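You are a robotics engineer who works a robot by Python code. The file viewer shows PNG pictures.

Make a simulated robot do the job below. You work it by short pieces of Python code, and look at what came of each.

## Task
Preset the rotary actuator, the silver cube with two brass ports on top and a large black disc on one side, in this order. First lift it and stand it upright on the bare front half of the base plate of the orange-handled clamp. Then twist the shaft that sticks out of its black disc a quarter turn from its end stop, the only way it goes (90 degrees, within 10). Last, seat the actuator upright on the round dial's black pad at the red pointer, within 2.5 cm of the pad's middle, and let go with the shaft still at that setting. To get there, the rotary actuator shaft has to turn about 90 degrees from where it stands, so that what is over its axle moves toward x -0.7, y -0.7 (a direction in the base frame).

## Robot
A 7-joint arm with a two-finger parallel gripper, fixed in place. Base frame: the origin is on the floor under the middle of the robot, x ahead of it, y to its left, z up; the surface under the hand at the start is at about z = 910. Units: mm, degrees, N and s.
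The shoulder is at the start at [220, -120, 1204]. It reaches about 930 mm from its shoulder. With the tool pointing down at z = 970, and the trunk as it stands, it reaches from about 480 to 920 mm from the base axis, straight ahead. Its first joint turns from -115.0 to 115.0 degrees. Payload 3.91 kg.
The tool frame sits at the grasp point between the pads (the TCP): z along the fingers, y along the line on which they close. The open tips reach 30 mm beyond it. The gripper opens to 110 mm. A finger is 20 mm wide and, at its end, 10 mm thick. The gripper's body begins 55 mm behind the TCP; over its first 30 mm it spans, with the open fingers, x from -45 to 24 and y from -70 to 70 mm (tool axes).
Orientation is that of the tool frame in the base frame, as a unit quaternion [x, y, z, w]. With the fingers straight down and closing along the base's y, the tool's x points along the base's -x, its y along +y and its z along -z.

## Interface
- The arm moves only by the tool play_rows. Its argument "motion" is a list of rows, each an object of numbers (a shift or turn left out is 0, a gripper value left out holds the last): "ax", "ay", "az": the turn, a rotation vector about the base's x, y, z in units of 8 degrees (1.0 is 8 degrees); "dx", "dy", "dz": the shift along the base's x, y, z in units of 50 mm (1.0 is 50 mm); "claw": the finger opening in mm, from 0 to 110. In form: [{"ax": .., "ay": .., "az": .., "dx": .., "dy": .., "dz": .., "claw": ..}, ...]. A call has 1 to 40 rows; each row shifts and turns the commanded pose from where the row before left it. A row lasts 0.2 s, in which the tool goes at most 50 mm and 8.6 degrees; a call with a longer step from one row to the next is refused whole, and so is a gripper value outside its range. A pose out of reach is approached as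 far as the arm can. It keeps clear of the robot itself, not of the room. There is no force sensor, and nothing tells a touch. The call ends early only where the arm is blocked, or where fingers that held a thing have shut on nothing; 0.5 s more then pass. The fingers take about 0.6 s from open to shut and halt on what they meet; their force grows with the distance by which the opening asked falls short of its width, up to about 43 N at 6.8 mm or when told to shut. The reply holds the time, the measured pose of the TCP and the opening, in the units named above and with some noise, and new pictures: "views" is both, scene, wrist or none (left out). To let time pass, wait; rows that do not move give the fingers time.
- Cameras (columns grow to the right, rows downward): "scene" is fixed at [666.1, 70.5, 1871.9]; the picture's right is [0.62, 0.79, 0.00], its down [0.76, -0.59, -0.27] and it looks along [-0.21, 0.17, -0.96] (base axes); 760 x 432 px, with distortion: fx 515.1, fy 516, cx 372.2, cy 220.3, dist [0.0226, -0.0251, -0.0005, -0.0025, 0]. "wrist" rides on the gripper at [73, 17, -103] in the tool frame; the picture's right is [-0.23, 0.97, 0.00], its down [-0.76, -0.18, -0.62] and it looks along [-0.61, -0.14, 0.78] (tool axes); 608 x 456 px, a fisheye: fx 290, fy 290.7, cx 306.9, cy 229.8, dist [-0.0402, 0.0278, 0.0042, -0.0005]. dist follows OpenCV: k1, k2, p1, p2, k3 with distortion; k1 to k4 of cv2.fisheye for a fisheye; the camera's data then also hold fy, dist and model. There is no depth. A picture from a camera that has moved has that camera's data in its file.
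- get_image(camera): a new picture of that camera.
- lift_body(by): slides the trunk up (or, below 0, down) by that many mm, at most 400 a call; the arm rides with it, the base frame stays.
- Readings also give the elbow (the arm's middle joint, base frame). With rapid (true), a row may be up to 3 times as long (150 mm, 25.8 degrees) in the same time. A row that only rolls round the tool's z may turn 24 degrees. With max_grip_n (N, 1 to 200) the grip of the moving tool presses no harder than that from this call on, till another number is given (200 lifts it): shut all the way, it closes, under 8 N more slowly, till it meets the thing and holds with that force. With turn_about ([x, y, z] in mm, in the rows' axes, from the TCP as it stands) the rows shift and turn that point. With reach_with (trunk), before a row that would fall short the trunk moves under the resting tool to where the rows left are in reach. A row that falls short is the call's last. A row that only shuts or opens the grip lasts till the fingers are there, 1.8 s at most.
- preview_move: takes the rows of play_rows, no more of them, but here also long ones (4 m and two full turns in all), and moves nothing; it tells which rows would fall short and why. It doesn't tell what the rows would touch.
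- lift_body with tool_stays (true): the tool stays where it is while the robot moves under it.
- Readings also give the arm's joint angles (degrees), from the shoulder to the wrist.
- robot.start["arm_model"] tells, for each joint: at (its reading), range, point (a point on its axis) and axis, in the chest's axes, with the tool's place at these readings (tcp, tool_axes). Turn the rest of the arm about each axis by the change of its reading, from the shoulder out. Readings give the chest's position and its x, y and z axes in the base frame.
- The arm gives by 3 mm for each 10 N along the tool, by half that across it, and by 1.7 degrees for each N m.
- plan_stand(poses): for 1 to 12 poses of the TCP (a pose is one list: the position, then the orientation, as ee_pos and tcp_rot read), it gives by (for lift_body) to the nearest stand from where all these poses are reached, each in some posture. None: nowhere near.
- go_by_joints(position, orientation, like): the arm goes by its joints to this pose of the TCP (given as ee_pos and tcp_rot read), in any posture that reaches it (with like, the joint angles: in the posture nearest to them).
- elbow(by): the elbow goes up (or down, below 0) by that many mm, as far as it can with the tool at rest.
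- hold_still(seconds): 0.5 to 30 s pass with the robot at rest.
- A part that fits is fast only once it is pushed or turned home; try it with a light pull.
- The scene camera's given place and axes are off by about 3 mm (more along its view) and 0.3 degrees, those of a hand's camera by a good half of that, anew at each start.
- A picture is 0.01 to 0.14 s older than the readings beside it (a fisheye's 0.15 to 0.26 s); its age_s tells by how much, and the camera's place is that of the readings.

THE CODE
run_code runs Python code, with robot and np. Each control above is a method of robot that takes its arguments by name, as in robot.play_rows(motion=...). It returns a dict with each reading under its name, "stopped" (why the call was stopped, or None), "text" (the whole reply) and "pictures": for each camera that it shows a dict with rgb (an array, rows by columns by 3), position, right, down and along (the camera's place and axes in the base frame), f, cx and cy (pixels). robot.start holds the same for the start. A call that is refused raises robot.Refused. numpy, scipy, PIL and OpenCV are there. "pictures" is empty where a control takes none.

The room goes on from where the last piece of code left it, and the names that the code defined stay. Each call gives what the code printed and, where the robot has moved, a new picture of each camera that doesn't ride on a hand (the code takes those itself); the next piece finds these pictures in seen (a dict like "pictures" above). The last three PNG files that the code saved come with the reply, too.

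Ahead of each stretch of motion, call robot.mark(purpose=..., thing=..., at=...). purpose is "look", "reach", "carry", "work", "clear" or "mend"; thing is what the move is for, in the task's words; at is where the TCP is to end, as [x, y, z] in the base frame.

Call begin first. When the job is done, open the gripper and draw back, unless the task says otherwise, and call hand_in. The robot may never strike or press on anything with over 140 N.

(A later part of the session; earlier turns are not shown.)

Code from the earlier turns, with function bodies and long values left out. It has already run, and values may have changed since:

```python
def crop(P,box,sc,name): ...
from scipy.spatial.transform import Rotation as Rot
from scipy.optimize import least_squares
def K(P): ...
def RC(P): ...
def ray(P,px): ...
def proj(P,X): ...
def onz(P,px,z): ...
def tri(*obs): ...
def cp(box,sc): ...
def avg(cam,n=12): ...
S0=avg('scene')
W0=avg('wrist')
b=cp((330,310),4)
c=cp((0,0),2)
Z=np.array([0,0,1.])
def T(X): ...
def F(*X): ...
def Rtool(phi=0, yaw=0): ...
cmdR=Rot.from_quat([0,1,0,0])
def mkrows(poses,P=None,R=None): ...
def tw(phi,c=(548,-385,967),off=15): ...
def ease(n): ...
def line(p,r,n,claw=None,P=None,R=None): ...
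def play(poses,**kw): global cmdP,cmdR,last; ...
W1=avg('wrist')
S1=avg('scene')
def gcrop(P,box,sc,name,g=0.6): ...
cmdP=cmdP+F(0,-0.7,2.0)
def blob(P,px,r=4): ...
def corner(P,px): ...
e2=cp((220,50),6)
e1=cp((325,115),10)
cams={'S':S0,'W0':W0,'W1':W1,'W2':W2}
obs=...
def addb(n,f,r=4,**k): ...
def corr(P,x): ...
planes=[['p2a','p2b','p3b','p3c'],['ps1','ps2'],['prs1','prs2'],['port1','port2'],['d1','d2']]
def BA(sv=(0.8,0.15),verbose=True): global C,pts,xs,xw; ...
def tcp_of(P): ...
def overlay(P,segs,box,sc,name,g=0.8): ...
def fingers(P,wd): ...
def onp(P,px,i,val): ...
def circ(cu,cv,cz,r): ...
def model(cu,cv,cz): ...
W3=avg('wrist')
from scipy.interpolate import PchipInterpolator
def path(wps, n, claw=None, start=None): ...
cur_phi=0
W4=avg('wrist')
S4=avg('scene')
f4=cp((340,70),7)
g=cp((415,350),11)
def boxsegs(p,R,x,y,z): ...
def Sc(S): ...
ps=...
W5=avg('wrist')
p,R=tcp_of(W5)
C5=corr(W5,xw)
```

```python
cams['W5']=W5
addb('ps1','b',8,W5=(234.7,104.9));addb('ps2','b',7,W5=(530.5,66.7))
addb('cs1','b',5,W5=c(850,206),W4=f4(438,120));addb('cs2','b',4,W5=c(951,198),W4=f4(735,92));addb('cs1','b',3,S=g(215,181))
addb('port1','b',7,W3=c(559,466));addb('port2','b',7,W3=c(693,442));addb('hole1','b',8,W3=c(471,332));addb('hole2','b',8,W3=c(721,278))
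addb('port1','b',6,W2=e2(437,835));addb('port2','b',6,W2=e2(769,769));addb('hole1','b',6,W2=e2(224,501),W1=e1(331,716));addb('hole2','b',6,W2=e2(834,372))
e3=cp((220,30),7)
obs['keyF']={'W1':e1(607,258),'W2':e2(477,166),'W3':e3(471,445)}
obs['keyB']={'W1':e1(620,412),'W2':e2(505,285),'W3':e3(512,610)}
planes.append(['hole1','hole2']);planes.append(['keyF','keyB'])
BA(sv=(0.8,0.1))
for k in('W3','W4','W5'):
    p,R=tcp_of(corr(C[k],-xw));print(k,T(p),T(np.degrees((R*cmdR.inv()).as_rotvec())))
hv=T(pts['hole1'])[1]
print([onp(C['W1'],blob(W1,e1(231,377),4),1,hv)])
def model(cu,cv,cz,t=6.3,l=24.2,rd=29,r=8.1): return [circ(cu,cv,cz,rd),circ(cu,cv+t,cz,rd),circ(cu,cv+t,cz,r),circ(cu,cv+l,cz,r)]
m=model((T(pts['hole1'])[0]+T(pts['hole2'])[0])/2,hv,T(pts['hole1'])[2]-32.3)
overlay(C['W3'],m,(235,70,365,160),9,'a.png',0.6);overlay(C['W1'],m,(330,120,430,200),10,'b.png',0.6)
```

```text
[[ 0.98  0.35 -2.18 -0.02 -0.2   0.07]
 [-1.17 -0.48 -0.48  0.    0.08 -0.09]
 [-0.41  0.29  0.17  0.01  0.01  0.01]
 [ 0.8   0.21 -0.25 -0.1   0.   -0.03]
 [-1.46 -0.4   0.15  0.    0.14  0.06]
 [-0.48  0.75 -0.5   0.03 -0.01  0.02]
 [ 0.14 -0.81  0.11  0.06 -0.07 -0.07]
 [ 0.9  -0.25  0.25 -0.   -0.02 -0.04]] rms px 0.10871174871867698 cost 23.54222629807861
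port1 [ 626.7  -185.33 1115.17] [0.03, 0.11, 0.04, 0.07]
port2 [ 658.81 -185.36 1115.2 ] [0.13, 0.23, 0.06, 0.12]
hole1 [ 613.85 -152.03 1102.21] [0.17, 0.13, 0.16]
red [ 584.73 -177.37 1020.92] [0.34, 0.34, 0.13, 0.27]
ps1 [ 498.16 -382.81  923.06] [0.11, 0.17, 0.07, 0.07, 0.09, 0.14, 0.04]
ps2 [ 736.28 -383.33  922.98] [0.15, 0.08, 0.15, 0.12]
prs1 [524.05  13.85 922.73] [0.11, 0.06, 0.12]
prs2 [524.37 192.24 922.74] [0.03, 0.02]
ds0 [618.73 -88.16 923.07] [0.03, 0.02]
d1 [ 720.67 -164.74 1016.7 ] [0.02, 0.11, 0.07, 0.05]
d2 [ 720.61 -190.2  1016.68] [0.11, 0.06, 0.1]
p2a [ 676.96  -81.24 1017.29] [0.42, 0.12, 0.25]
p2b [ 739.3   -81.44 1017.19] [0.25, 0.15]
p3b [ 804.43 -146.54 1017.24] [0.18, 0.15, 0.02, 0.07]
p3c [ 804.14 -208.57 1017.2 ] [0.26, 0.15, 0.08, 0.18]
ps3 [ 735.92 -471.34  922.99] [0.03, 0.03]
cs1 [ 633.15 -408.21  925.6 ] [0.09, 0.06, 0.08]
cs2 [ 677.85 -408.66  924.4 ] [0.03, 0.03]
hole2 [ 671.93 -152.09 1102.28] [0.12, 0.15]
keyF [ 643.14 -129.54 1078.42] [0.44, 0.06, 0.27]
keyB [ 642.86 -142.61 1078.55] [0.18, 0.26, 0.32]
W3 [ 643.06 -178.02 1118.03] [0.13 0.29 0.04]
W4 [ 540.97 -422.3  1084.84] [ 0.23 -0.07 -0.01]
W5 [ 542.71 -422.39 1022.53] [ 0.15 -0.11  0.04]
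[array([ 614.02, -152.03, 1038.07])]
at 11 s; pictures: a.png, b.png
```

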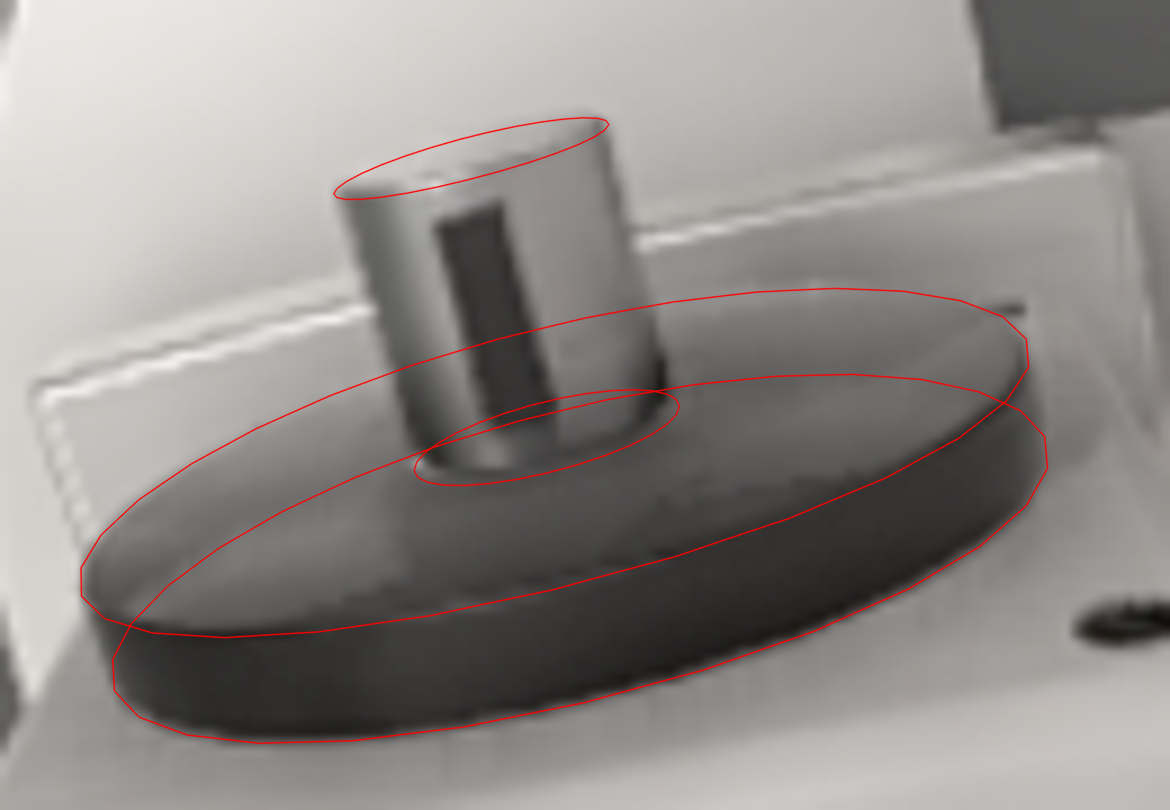

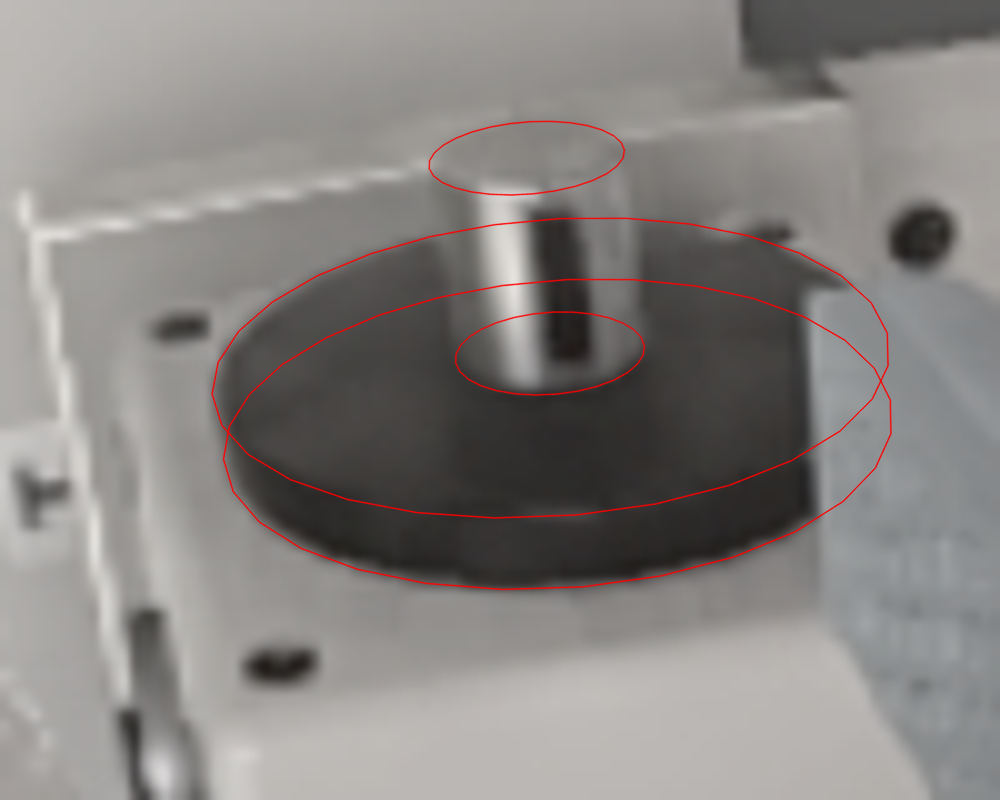

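```python
A0=np.array([642.9,-152.05,1070.1])   # shaft axis at the body's face, on the dial
loc={n:T(pts[n])-A0 for n in('port1','port2','hole1','hole2')}
loc['hole3']=np.array([-29.05,0,-32.1]);loc['hole4']=np.array([29.05,0,-32.1])
sh=np.array([543.2,-377.3,974.6]);OFF=15;PH0=24
def twp(phi,s=None): 
    s=sh if s is None else s
    return s+OFF*np.array([np.sin(np.radians(phi)),0,np.cos(np.radians(phi))])
fin=twp(PH0)
W_=[((543.5,-414,1023,0),86),((543.3,-397,1023.5,0),86),((544,-382,1020,3),80),((546.5,-376,1010,10),66),((548.5,-375.5,999,17),50),((549.3,-376.3,991.5,22),38),((*fin,PH0),34)]
ps=[(F(*w[:3]),Rtool(w[3]),cl) for w,cl in W_]
print(robot.preview_move(motion=mkrows(ps+[(F(twp(p)),Rtool(p)) for p in np.arange(PH0-6,-73,-6)]))['text'])
robot.mark(purpose='clear',thing='rotary actuator',at=cmdP.tolist())
play([(cmdP,cmdR,86)])
robot.mark(purpose='reach',thing='rotary actuator shaft',at=F(fin).tolist())
play(ps);cur_phi=PH0
W6=avg('wrist');p,R=tcp_of(W6);print(T(p),T(np.degrees((R*cmdR.inv()).as_rotvec())))
crop(W6,(0,0,608,456),2,'a.png')
overlay(corr(W6,xw),model(542.9,-396.4,974.6)+fingers(W6,last['width']),(200,130,420,300),5.5,'b.png',0.6)
```

```text
every row is in reach
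t 11.7 stopped None uvz [ 543.13 -422.07 1022.8 ] cmd [ 544.  -423.  1022.3] roterr [0.11 0.04 0.09] w 85.5 q [-25.0, 39.4, -1.0, 103.5, 1.4, 37.2, 67.8] elbow [ 322.86 -336.7  1476.4 ]
t 14.0 stopped None uvz [ 548.83 -376.76 1002.9 ] cmd [ 549.3 -377.3  988.3] roterr [-0.65 -0.53 -0.27] w 77.8 q [-34.5, 51.0, -4.2, 86.6, -3.1, 65.2, 78.3] elbow [ 386.3  -300.36 1414.7 ]
[ 550.05 -376.62 1004.08] [-0.85 -0.51 -0.23]
at 14 s; pictures: scene, a.png, b.png
```

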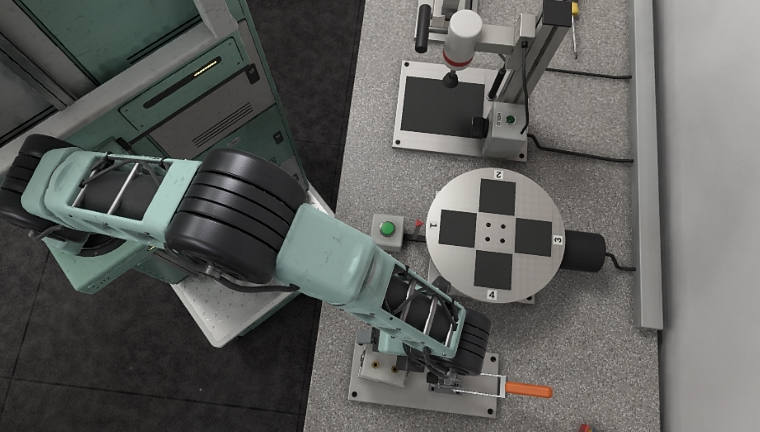

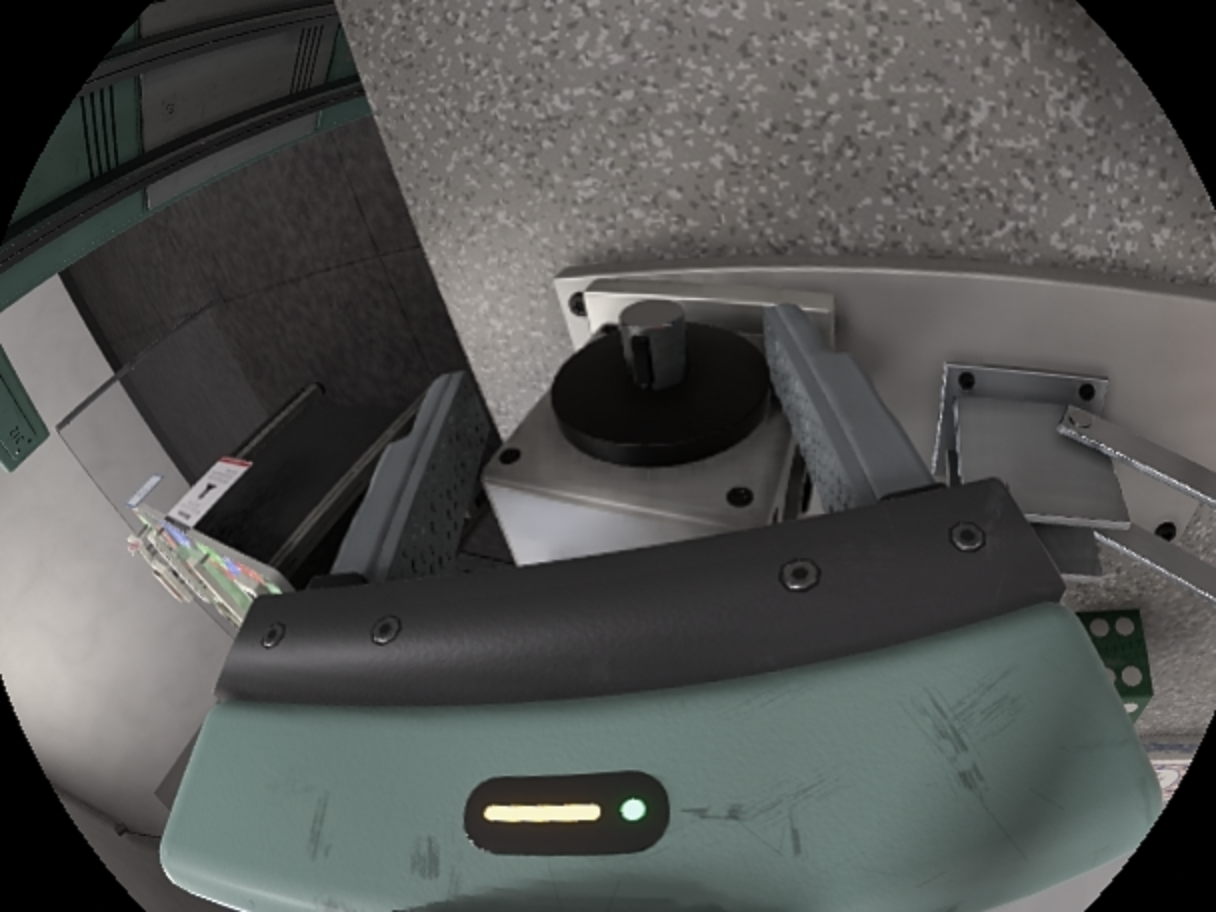

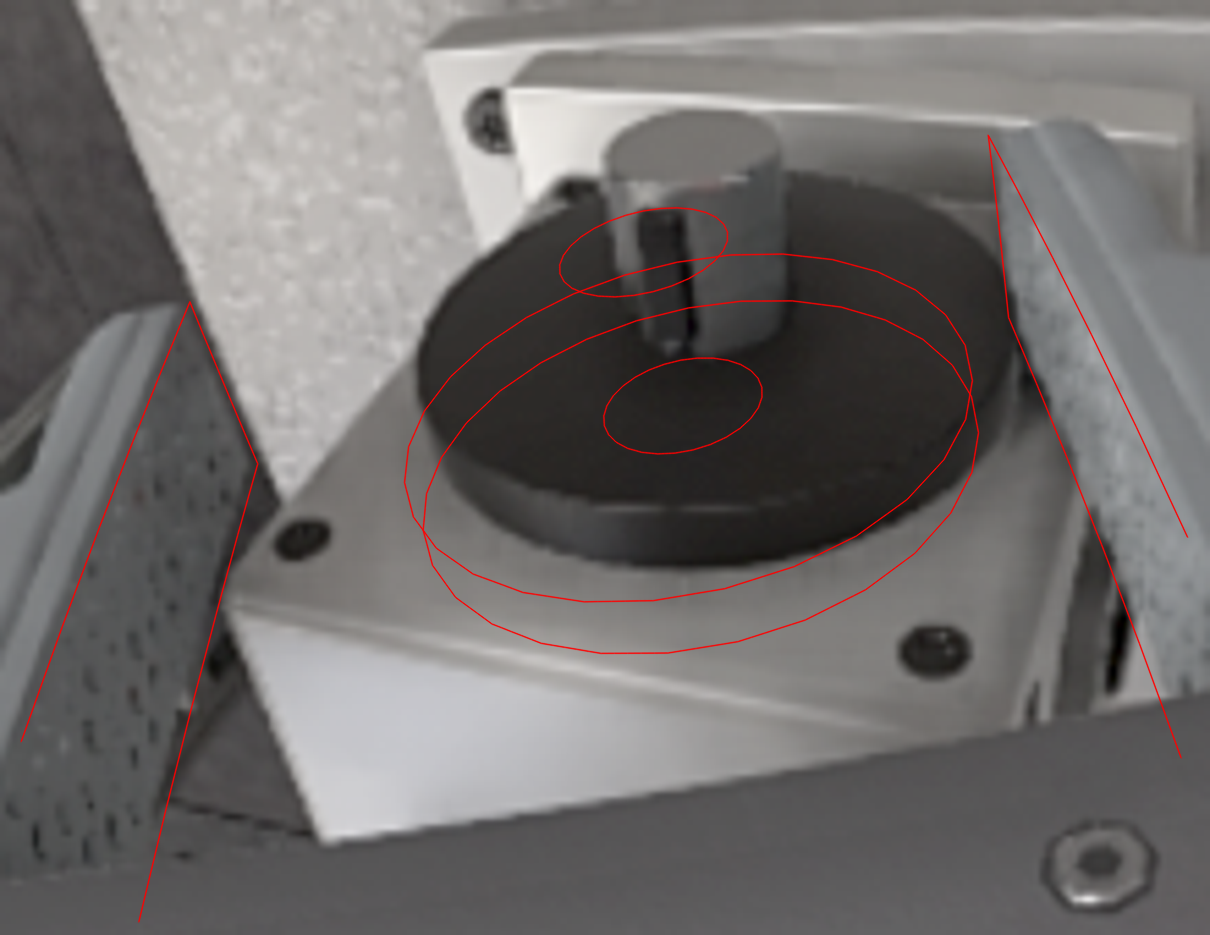

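```python
W7=avg('wrist');S7=avg('scene');p,R=tcp_of(W7);print(T(p),T(np.degrees((R*cmdR.inv()).as_rotvec())),np.abs(W7['rgb'].astype(int)-W6['rgb']).mean())
print(last['text'])
e6=cp((200,130),5.5)
def locate(P,fixed,sp=0.8,sr=0.1):
    def res(x):
        Q=corr(P,xw+x); return np.concatenate([x/np.array([sp]*3+[sr]*3)]+[(proj(Q,pts[n])[0]-q)/0.3 for n,q in fixed.items()])
    s=least_squares(res,np.zeros(6)); print('cam corr',s.x,'res',s.fun[6:]*0.3); return corr(P,xw+s.x)
C7=locate(W7,{'cs1':blob(W7,c(966,380),6),'cs2':blob(W7,c(1087,391),6),'ps1':c(579,303)})
p,R=tcp_of(corr(C7,-xw));print('tcp',T(p))
def actpose(P,ob,x0,full=False):
    def tf(x,l): return F(Rot.from_rotvec(np.radians(x[3:6])).apply(l)+x[:3])
    def res(x): return np.concatenate([(proj(P,tf(x,loc[n]))[0]-q)/0.3 for n,q in ob.items()]+[np.array([x[2]-x0[2],x[3],x[4]])/(20 if full else 0.1)])
    s=least_squares(res,np.r_[x0,0,0,0]); print('act',s.x,'res',s.fun*0.3); return s.x
loc['footL']=np.array([-41.3,7.2,-43.5]);loc['footR']=np.array([41.3,7.2,-43.5]);loc['end']=np.array([0,24.2,0])
ob={'hole1':blob(W7,c(510,456),8),'hole2':blob(W7,c(739,496),9),'hole3':e6(578,190),'footL':e6(505,88),'footR':e6(1195,140),'end':e6(694,148)}
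x7=actpose(C7,ob,[543,-390,974.6]);actpose(C7,ob,[543,-390,974.6],True)
def amodel(x):
    Ra=Rot.from_rotvec(np.radians(x[3:6])); I=Rot.identity()
    L=[[T(q) for q in s_] for s_ in model(0,0,0)]+boxsegs(np.zeros(3),I,(-35.8,35.8),(-55,0),(-38.5,38.5))+boxsegs(np.zeros(3),I,(-41.5,41.5),(-62,7.2),(-53,-43.5))
    return [[F(Ra.apply(q)+x[:3]) for q in s_] for s_ in L]
overlay(C7,amodel(x7),(200,110,440,300),5,'a.png',0.6)
gcrop(S7,(330,290,520,432),6.5,'b.png',0.7)
```

```text
[ 550.05 -376.62 1004.08] [-0.85 -0.51 -0.23] 2.1501291262696216
time: 14.0
ee_pos: [654.2, 123.2, 1002.9]
tcp_rot: [0.377, 0.904, -0.19, -0.073]
width: 77.8
joint angles: [-34.5, 51.0, -4.2, 86.6, -3.1, 65.2, 78.3]
elbow: [485.4, 61.9, 1414.7]
joints allow a turn about the tool's z of: [140.0, -290.0]
trunk travel left (down, up): [-779.0, 211.0]
chest position: [218.9, -0.5, 1204.2]
chest axes: [[1.0, 0.0, 0.0003], [0.0, 1.0, 0.0005], [-0.0003, -0.0005, 1.0]]
cam corr [ 0.01 -0.34  1.97  0.01  0.01 -0.01] res [-0.43  0.12  0.1  -0.12  0.3  -0.01]
tcp [ 549.13 -377.58 1002.58]
act [ 547.58 -385.67  974.48   -0.2     0.08   -5.54] res [-0.31  0.58  0.4   0.85 -0.56 -0.59  1.33 -0.15 -0.23 -0.3  -0.68 -0.42
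 -0.37 -0.59  0.24]
act [ 547.37 -385.96  974.04   -0.5     0.24   -5.69] res [-0.07  0.15  0.46  0.3  -0.61 -0.35  1.31  0.16 -0.65  0.16 -0.44 -0.43
 -0.01 -0.01  0.  ]
at 14 s; pictures: a.png, b.png
```

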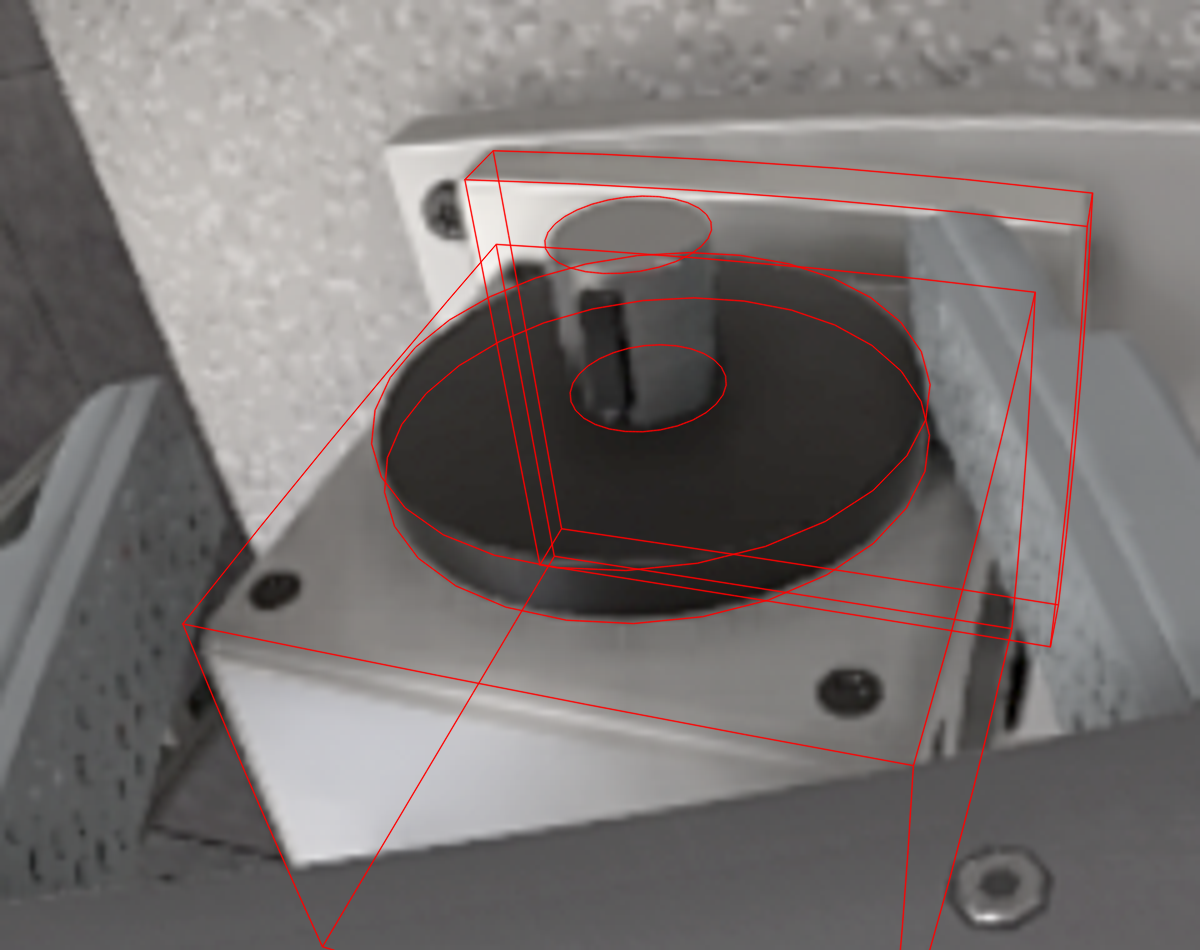

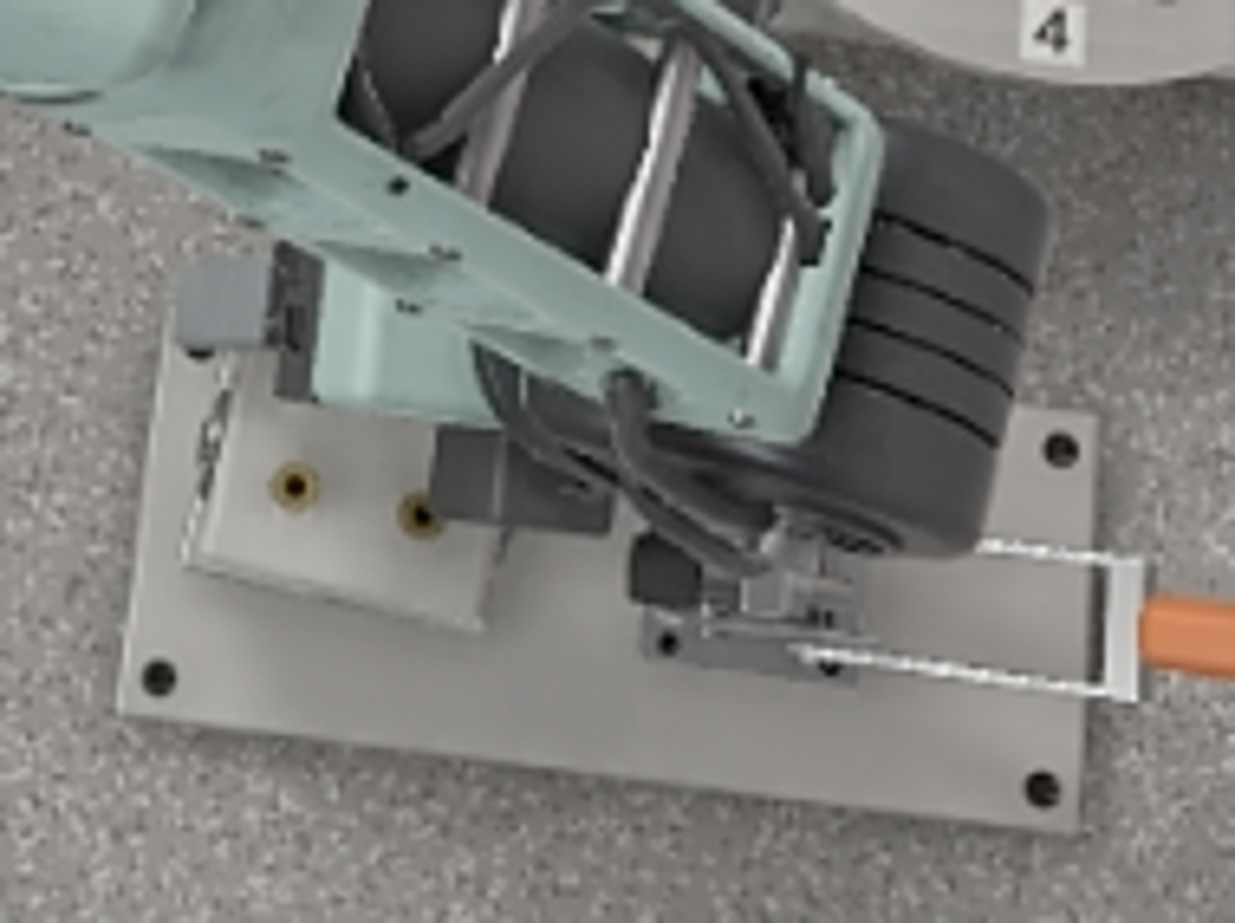

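```python
r=robot.preview_move(motion=[dict(dz=0.28)]);print(r)
r=robot.preview_move(motion=[dict(dx=12.0)]);print(r)
print(T(onz(C['S'],cp((330,290),6.5)(295,486),1019.6)),T(onz(C['S'],cp((330,290),6.5)(421,515),1019.6)))
Ra=Rot.from_rotvec(np.radians(x7[3:6]));print([Ra.apply(loc[n])+x7[:3] for n in('port1','port2')])
```

```text
{'stopped': None, 'text': 'every row is in reach', 'every row is in reach': '', 'pictures': {}}
{'stopped': None, 'text': 'would fall short: row 1 (row 1: the arm is stretched; short by 434.0 mm and 0.0 degrees; no clear posture reaches the last pose from here; with reach_with the robot looks for a place from which the rows are in reach)', 'would fall short': 'row 1 (row 1: the arm is stretched; short by 434.0 mm and 0.0 degrees; no clear posture reaches the last pose from here; with reach_with the robot looks for a place from which the rows are in reach)', 'pictures': {}}
[ 528.08 -418.06 1019.6 ] [ 559.54 -421.26 1019.6 ]
[array([ 528.31, -417.08, 1019.68]), array([ 560.28, -420.21, 1019.67])]
at 14 s; pictures: scene
```

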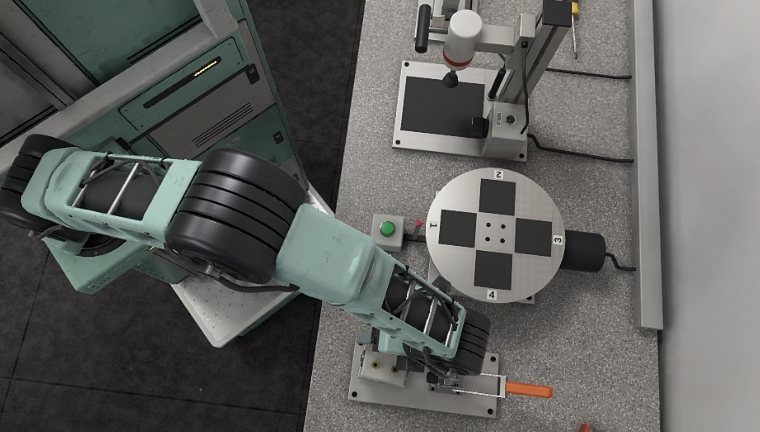

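```python
import re
shd=np.array([218.9-0.7,-0.5-120.1,1204.2+0.3])
for dv in ([600,0,0],[600,0,400],[600,0,-400],[400,100,700],[600,0,-200]):
    t=robot.preview_move(motion=[dict(dx=dv[0]/50,dy=dv[1]/50,dz=dv[2]/50)])['text']
    sb=float(re.search(r'short by ([\d.]+)',t).group(1))
    print(dv,sb,[round(np.linalg.norm(P_+dv-cmdR.apply([0,0,205])-shd)-sb,1) for P_ in(cmdP,np.array(last['ee_pos']))],t[25:100])
```

```text
[600, 0, 0] 434.0 [np.float64(703.0), np.float64(702.0)] row 1: the arm is stretched; short by 434.0 mm and 0.0 degrees; no clear po
[600, 0, 400] 527.0 [np.float64(668.7), np.float64(672.6)] row 1: joint 6 at its end (1 is at the shoulder); short by 527.0 mm and 0.0
[600, 0, -400] 536.0 [np.float64(678.9), np.float64(673.2)] row 1: the arm is stretched; short by 536.0 mm and 0.0 degrees; no clear po
[400, 100, 700] 567.0 [np.float64(622.4), np.float64(630.2)] row 1: joint 6 at its end (1 is at the shoulder); short by 567.0 mm and 0.0
[600, 0, -200] 462.0 [np.float64(697.5), np.float64(694.0)] row 1: the arm is stretched; short by 462.0 mm and 0.0 degrees; no clear po
at 14 s; pictures: scene
```

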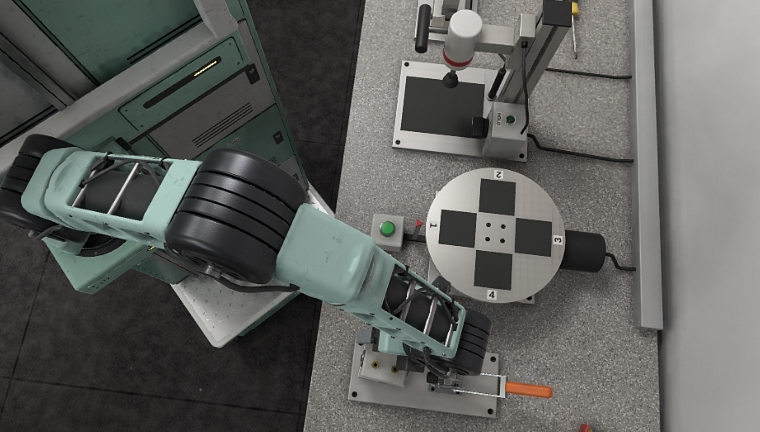

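```python
robot.mark(purpose='mend',thing='rotary actuator',at=F(549.3,-377.3,1002).tolist())
play([(cmdP+Z*7,cmdR,None)])
if last['ee_pos'][2]<1005: play([(cmdP+Z*6,cmdR,None)])
W8=avg('wrist');p,R=tcp_of(W8);print(T(p),T(np.degrees((R*cmdR.inv()).as_rotvec())))
overlay(corr(W8,xw),amodel(x7),(200,110,440,300),5,'a.png',0.6)
```

```text
t 14.4 stopped None uvz [ 548.83 -376.76 1002.9 ] cmd [ 549.3 -377.3  995.3] roterr [-0.65 -0.53 -0.27] w 77.8 q [-34.5, 50.8, -4.2, 86.9, -3.1, 65.1, 78.3] elbow [ 385.1  -300.57 1412.9 ]
t 14.9 stopped None uvz [ 548.9  -376.83 1002.9 ] cmd [ 549.3 -377.3 1001.3] roterr [-0.68 -0.52 -0.42] w 77.8 q [-34.4, 50.7, -4.2, 87.0, -3.0, 65.1, 78.2] elbow [ 382.13 -300.   1417.  ]
[ 550.63 -378.12 1003.15] [-0.62 -0.44 -0.31]
at 15 s; pictures: scene, a.png
```

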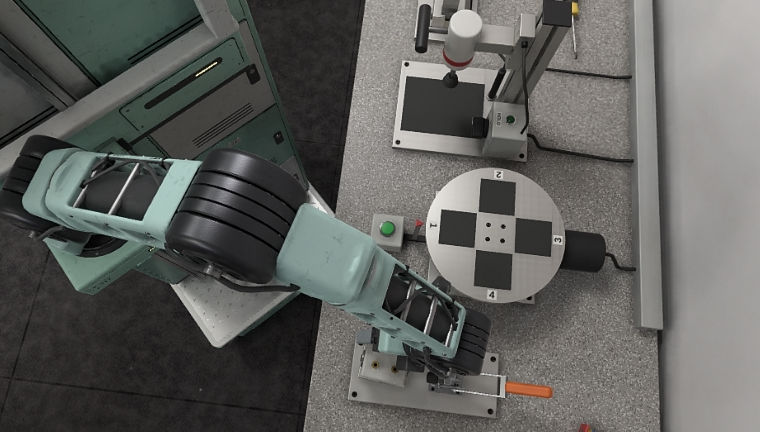

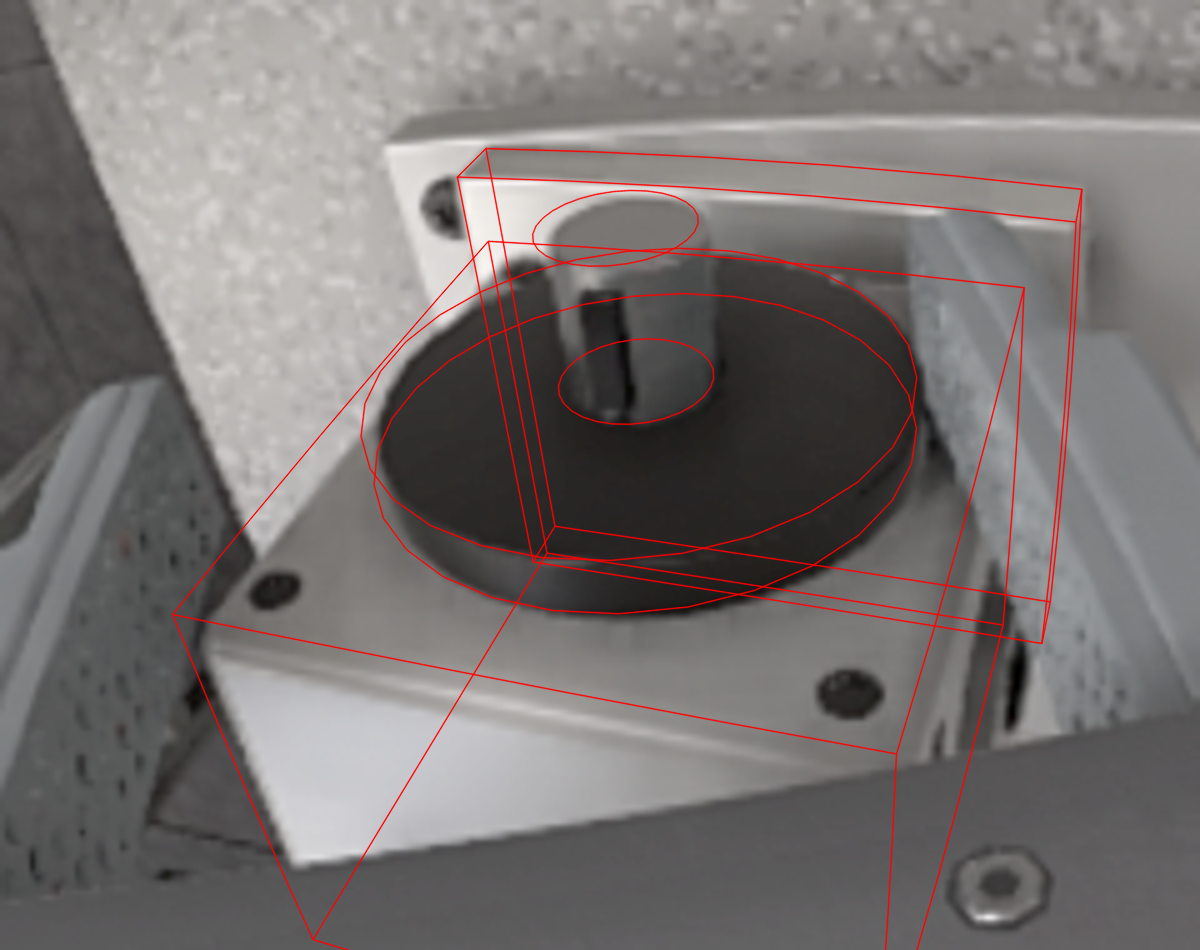

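```python
YAW=-5.6
robot.mark(purpose='mend',thing='rotary actuator',at=F(554,-365.5,1000).tolist())
play([(cmdP,cmdR,88)])
play([(F(550.3,-371,1001.5),Rtool(24,-2),None),(F(552,-366.5,1001.3),Rtool(24,-4.5),None),(F(554,-365.5,1000),Rtool(24,YAW),None)])
W9=avg('wrist');p,R=tcp_of(W9);print(T(p),T(np.degrees((R*cmdR.inv()).as_rotvec())))
overlay(corr(W9,xw),amodel(x7),(200,110,440,300),5,'a.png',0.6);crop(W9,(0,0,608,456),2,'b.png')
```

```text
t 15.9 stopped None uvz [ 547.62 -376.97 1001.3 ] cmd [ 549.3 -377.3 1001.3] roterr [-0.19  0.15  0.17] w 87.8 q [-34.2, 51.1, -4.0, 86.8, -3.0, 65.6, 77.6] elbow [ 380.71 -303.11 1415.6 ]
t 16.9 stopped None uvz [ 551.19 -365.24  998.7 ] cmd [ 554.  -365.5 1000. ] roterr [-0.06  0.23 -0.13] w 87.8 q [-34.6, 51.8, -4.2, 85.6, -0.1, 66.7, 81.9] elbow [ 385.87 -302.77 1410.9 ]
[ 552.57 -367.13  999.6 ] [-0.03  0.23 -0.19]
at 17 s; pictures: scene, a.png, b.png
```

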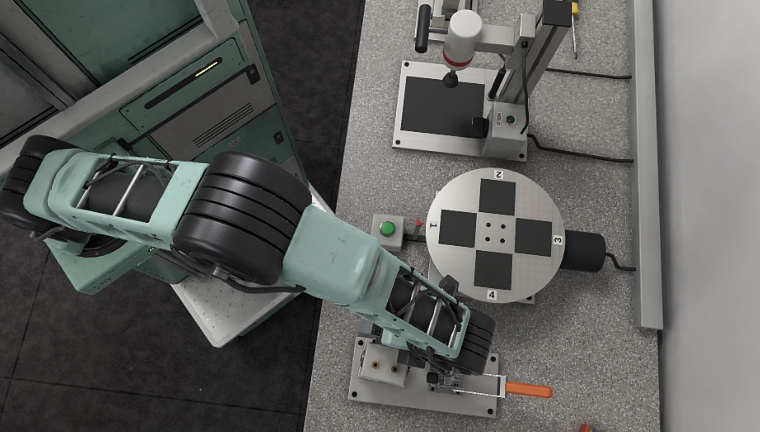

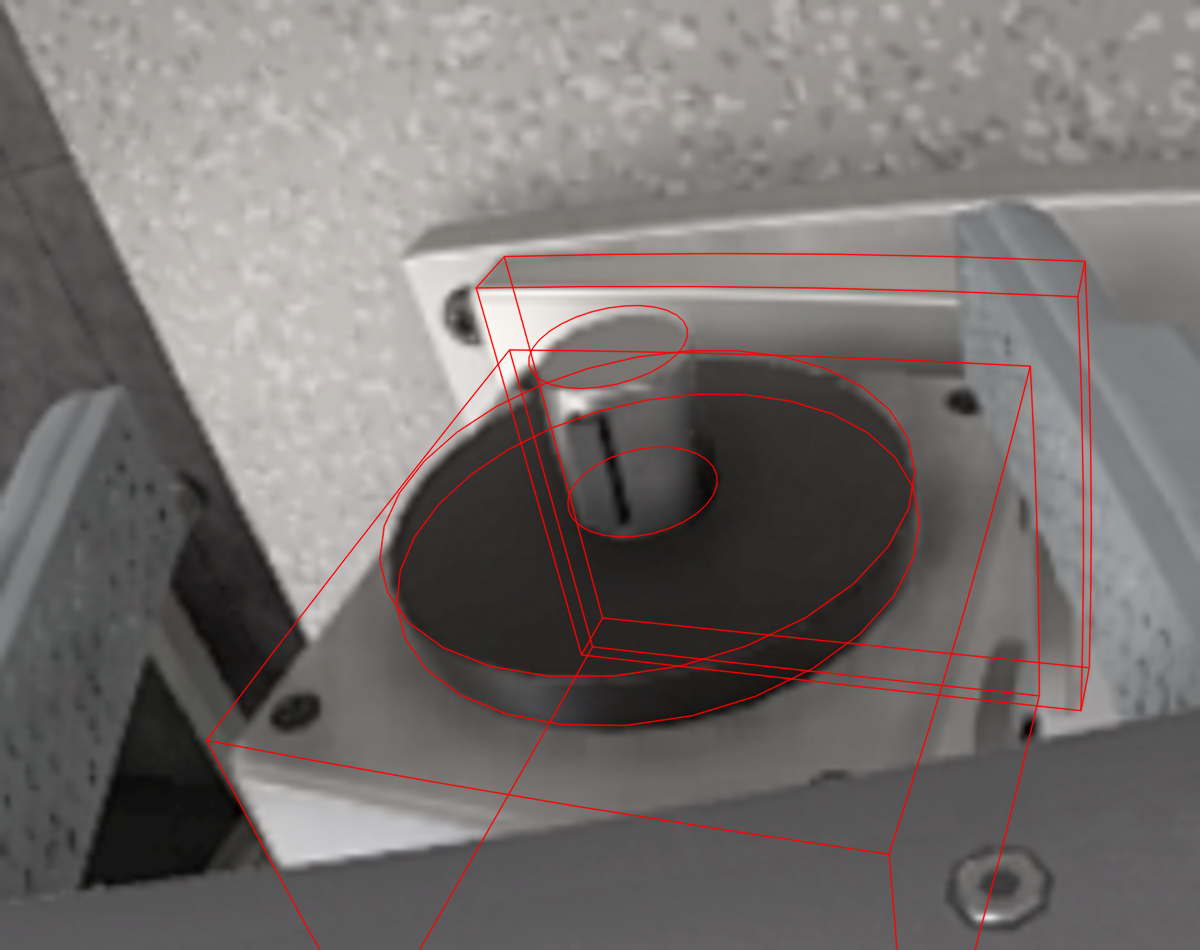

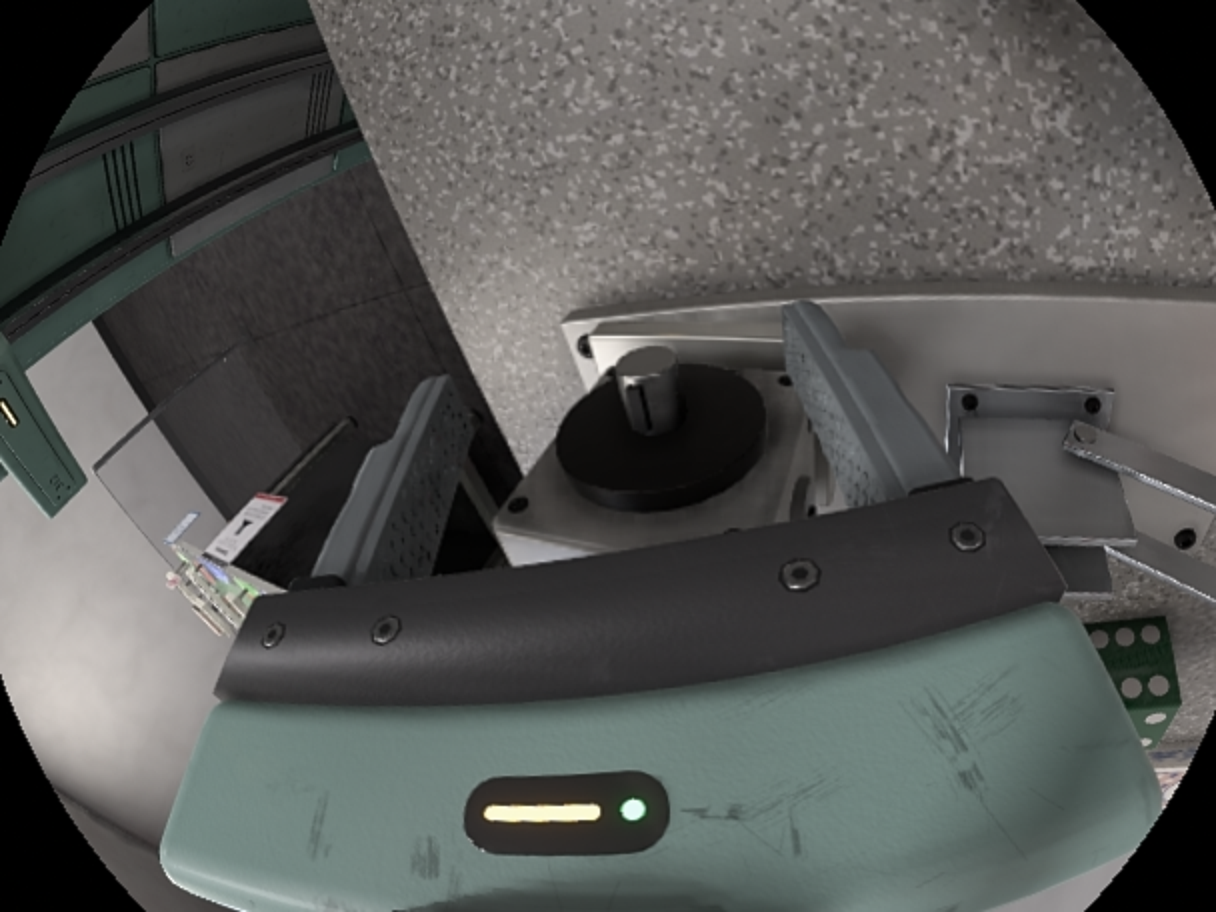

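```python
e9=cp((200,110),5)
C9=locate(W9,{'cs1':blob(W9,c(970,402),6),'cs2':blob(W9,c(1092,405),6),'ps3':blob(W9,c(1185,538),7),'ps1':e9(470,315)})
ob={'hole1':blob(W9,c(518,504),8),'hole4':blob(W9,e9(963,402),4),'footL':e9(472,290),'end':e9(614,350)}
x9=actpose(C9,ob,[547,-386,974.6])
def rel(Cc,x):
    p,R=tcp_of(corr(Cc,-xw)); Ra=Rot.from_rotvec(np.radians(x[3:6]))
    print('tcp',T(p),'cmd-tcp',T(cmdP-p),'disc centre in tool',R.inv().apply(F(Ra.apply([0,6.5,0])+x[:3])-p),'axis in tool',R.inv().apply(F(Ra.apply([0,1,0])))*57.3)
rel(C9,x9)
overlay(C9,amodel(x9)[:4]+fingers(W9,87.8),(200,110,440,300),5,'a.png',0.6)
S9=avg('scene');print([T(onz(C['S'],blob(S9,cp((330,290),6.5)(*q),3),1019.6)) for q in[(295,486),(421,515)]])
```

```text
cam corr [-0.47 -0.98 -0.37  0.1  -0.08  0.3 ] res [-0.49  0.05  0.44 -0.68  0.1   0.03  0.07  0.63]
act [ 546.86 -385.39  974.55   -0.2     0.09   -7.19] res [ 0.25  0.72  0.27  0.12  0.38 -1.29 -0.83  0.26 -0.16 -0.61  0.28]
tcp [ 552.47 -366.25  999.47] cmd-tcp [1.53 0.75 0.53] disc centre in tool [-13.09   7.05  24.19] axis in tool [57.27  1.63 -0.51]
[array([ 528.08, -418.18, 1019.6 ]), array([ 560.  , -421.33, 1019.6 ])]
at 17 s; pictures: a.png
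```

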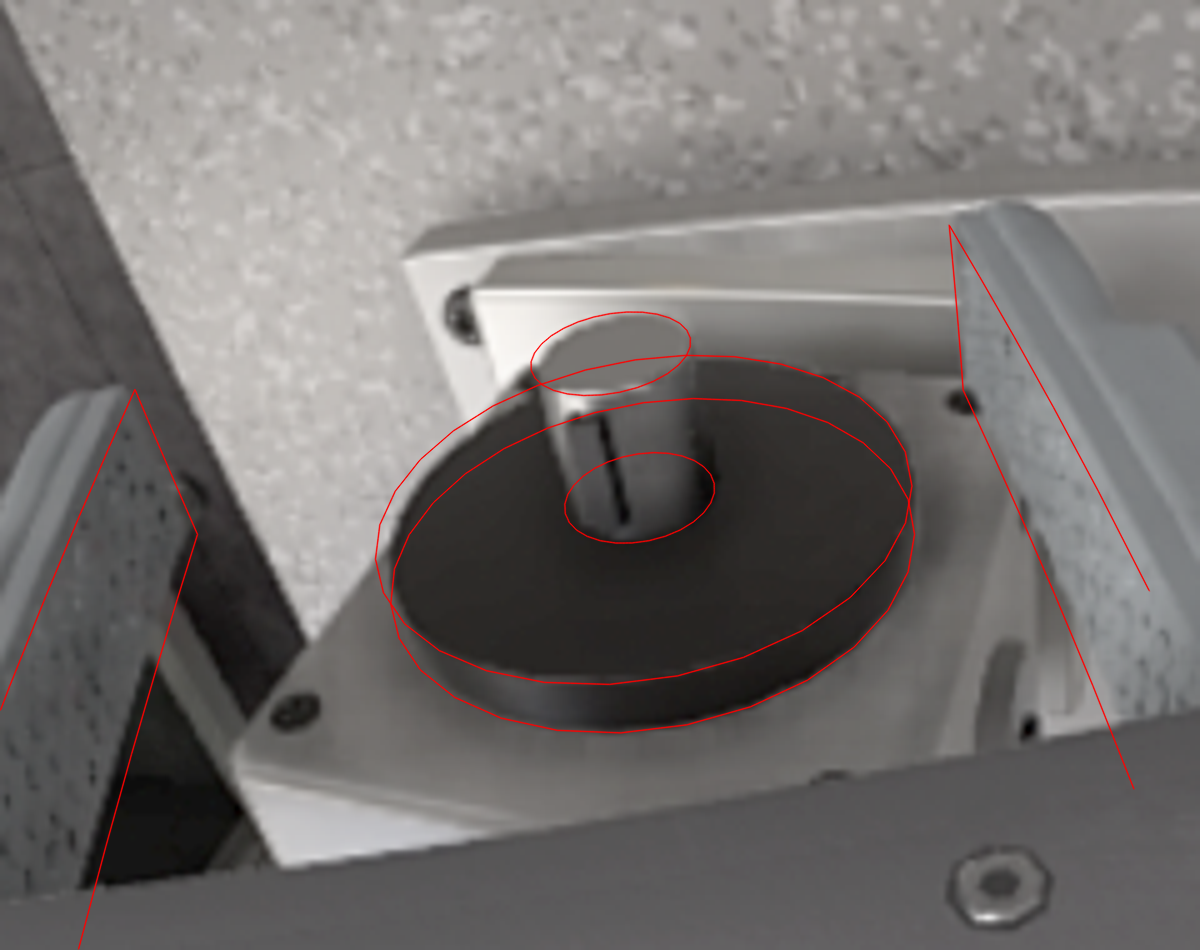

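```python
tgt=cmdP+cmdR.apply([0,7.5,9.2])
robot.mark(purpose='reach',thing='rotary actuator shaft',at=tgt.tolist())
play(line(tgt,cmdR,3,claw=28))
W10=avg('wrist')
C10=corr(W10,xw)
overlay(C10,amodel(x7)[:4]+fingers(W10,last['width']),(200,110,440,300),5,'a.png',0.6);crop(W10,(0,0,608,456),2,'b.png')
rel(C10,x7)
```

```text
t 18.0 stopped None uvz [ 555.43 -364.54  987.8 ] cmd [ 557.09 -365.8   988.54] roterr [ 0.19  0.2  -0.18] w 27.9 q [-34.6, 53.4, -4.0, 84.6, 0.2, 66.0, 82.0] elbow [ 392.66 -302.64 1400.9 ]
tcp [ 558.34 -365.21  988.83] cmd-tcp [-1.24 -0.59 -0.29] disc centre in tool [-14.96  -2.07  16.64] axis in tool [57.3  -0.01  0.37]
at 18 s; pictures: scene, a.png, b.png
```

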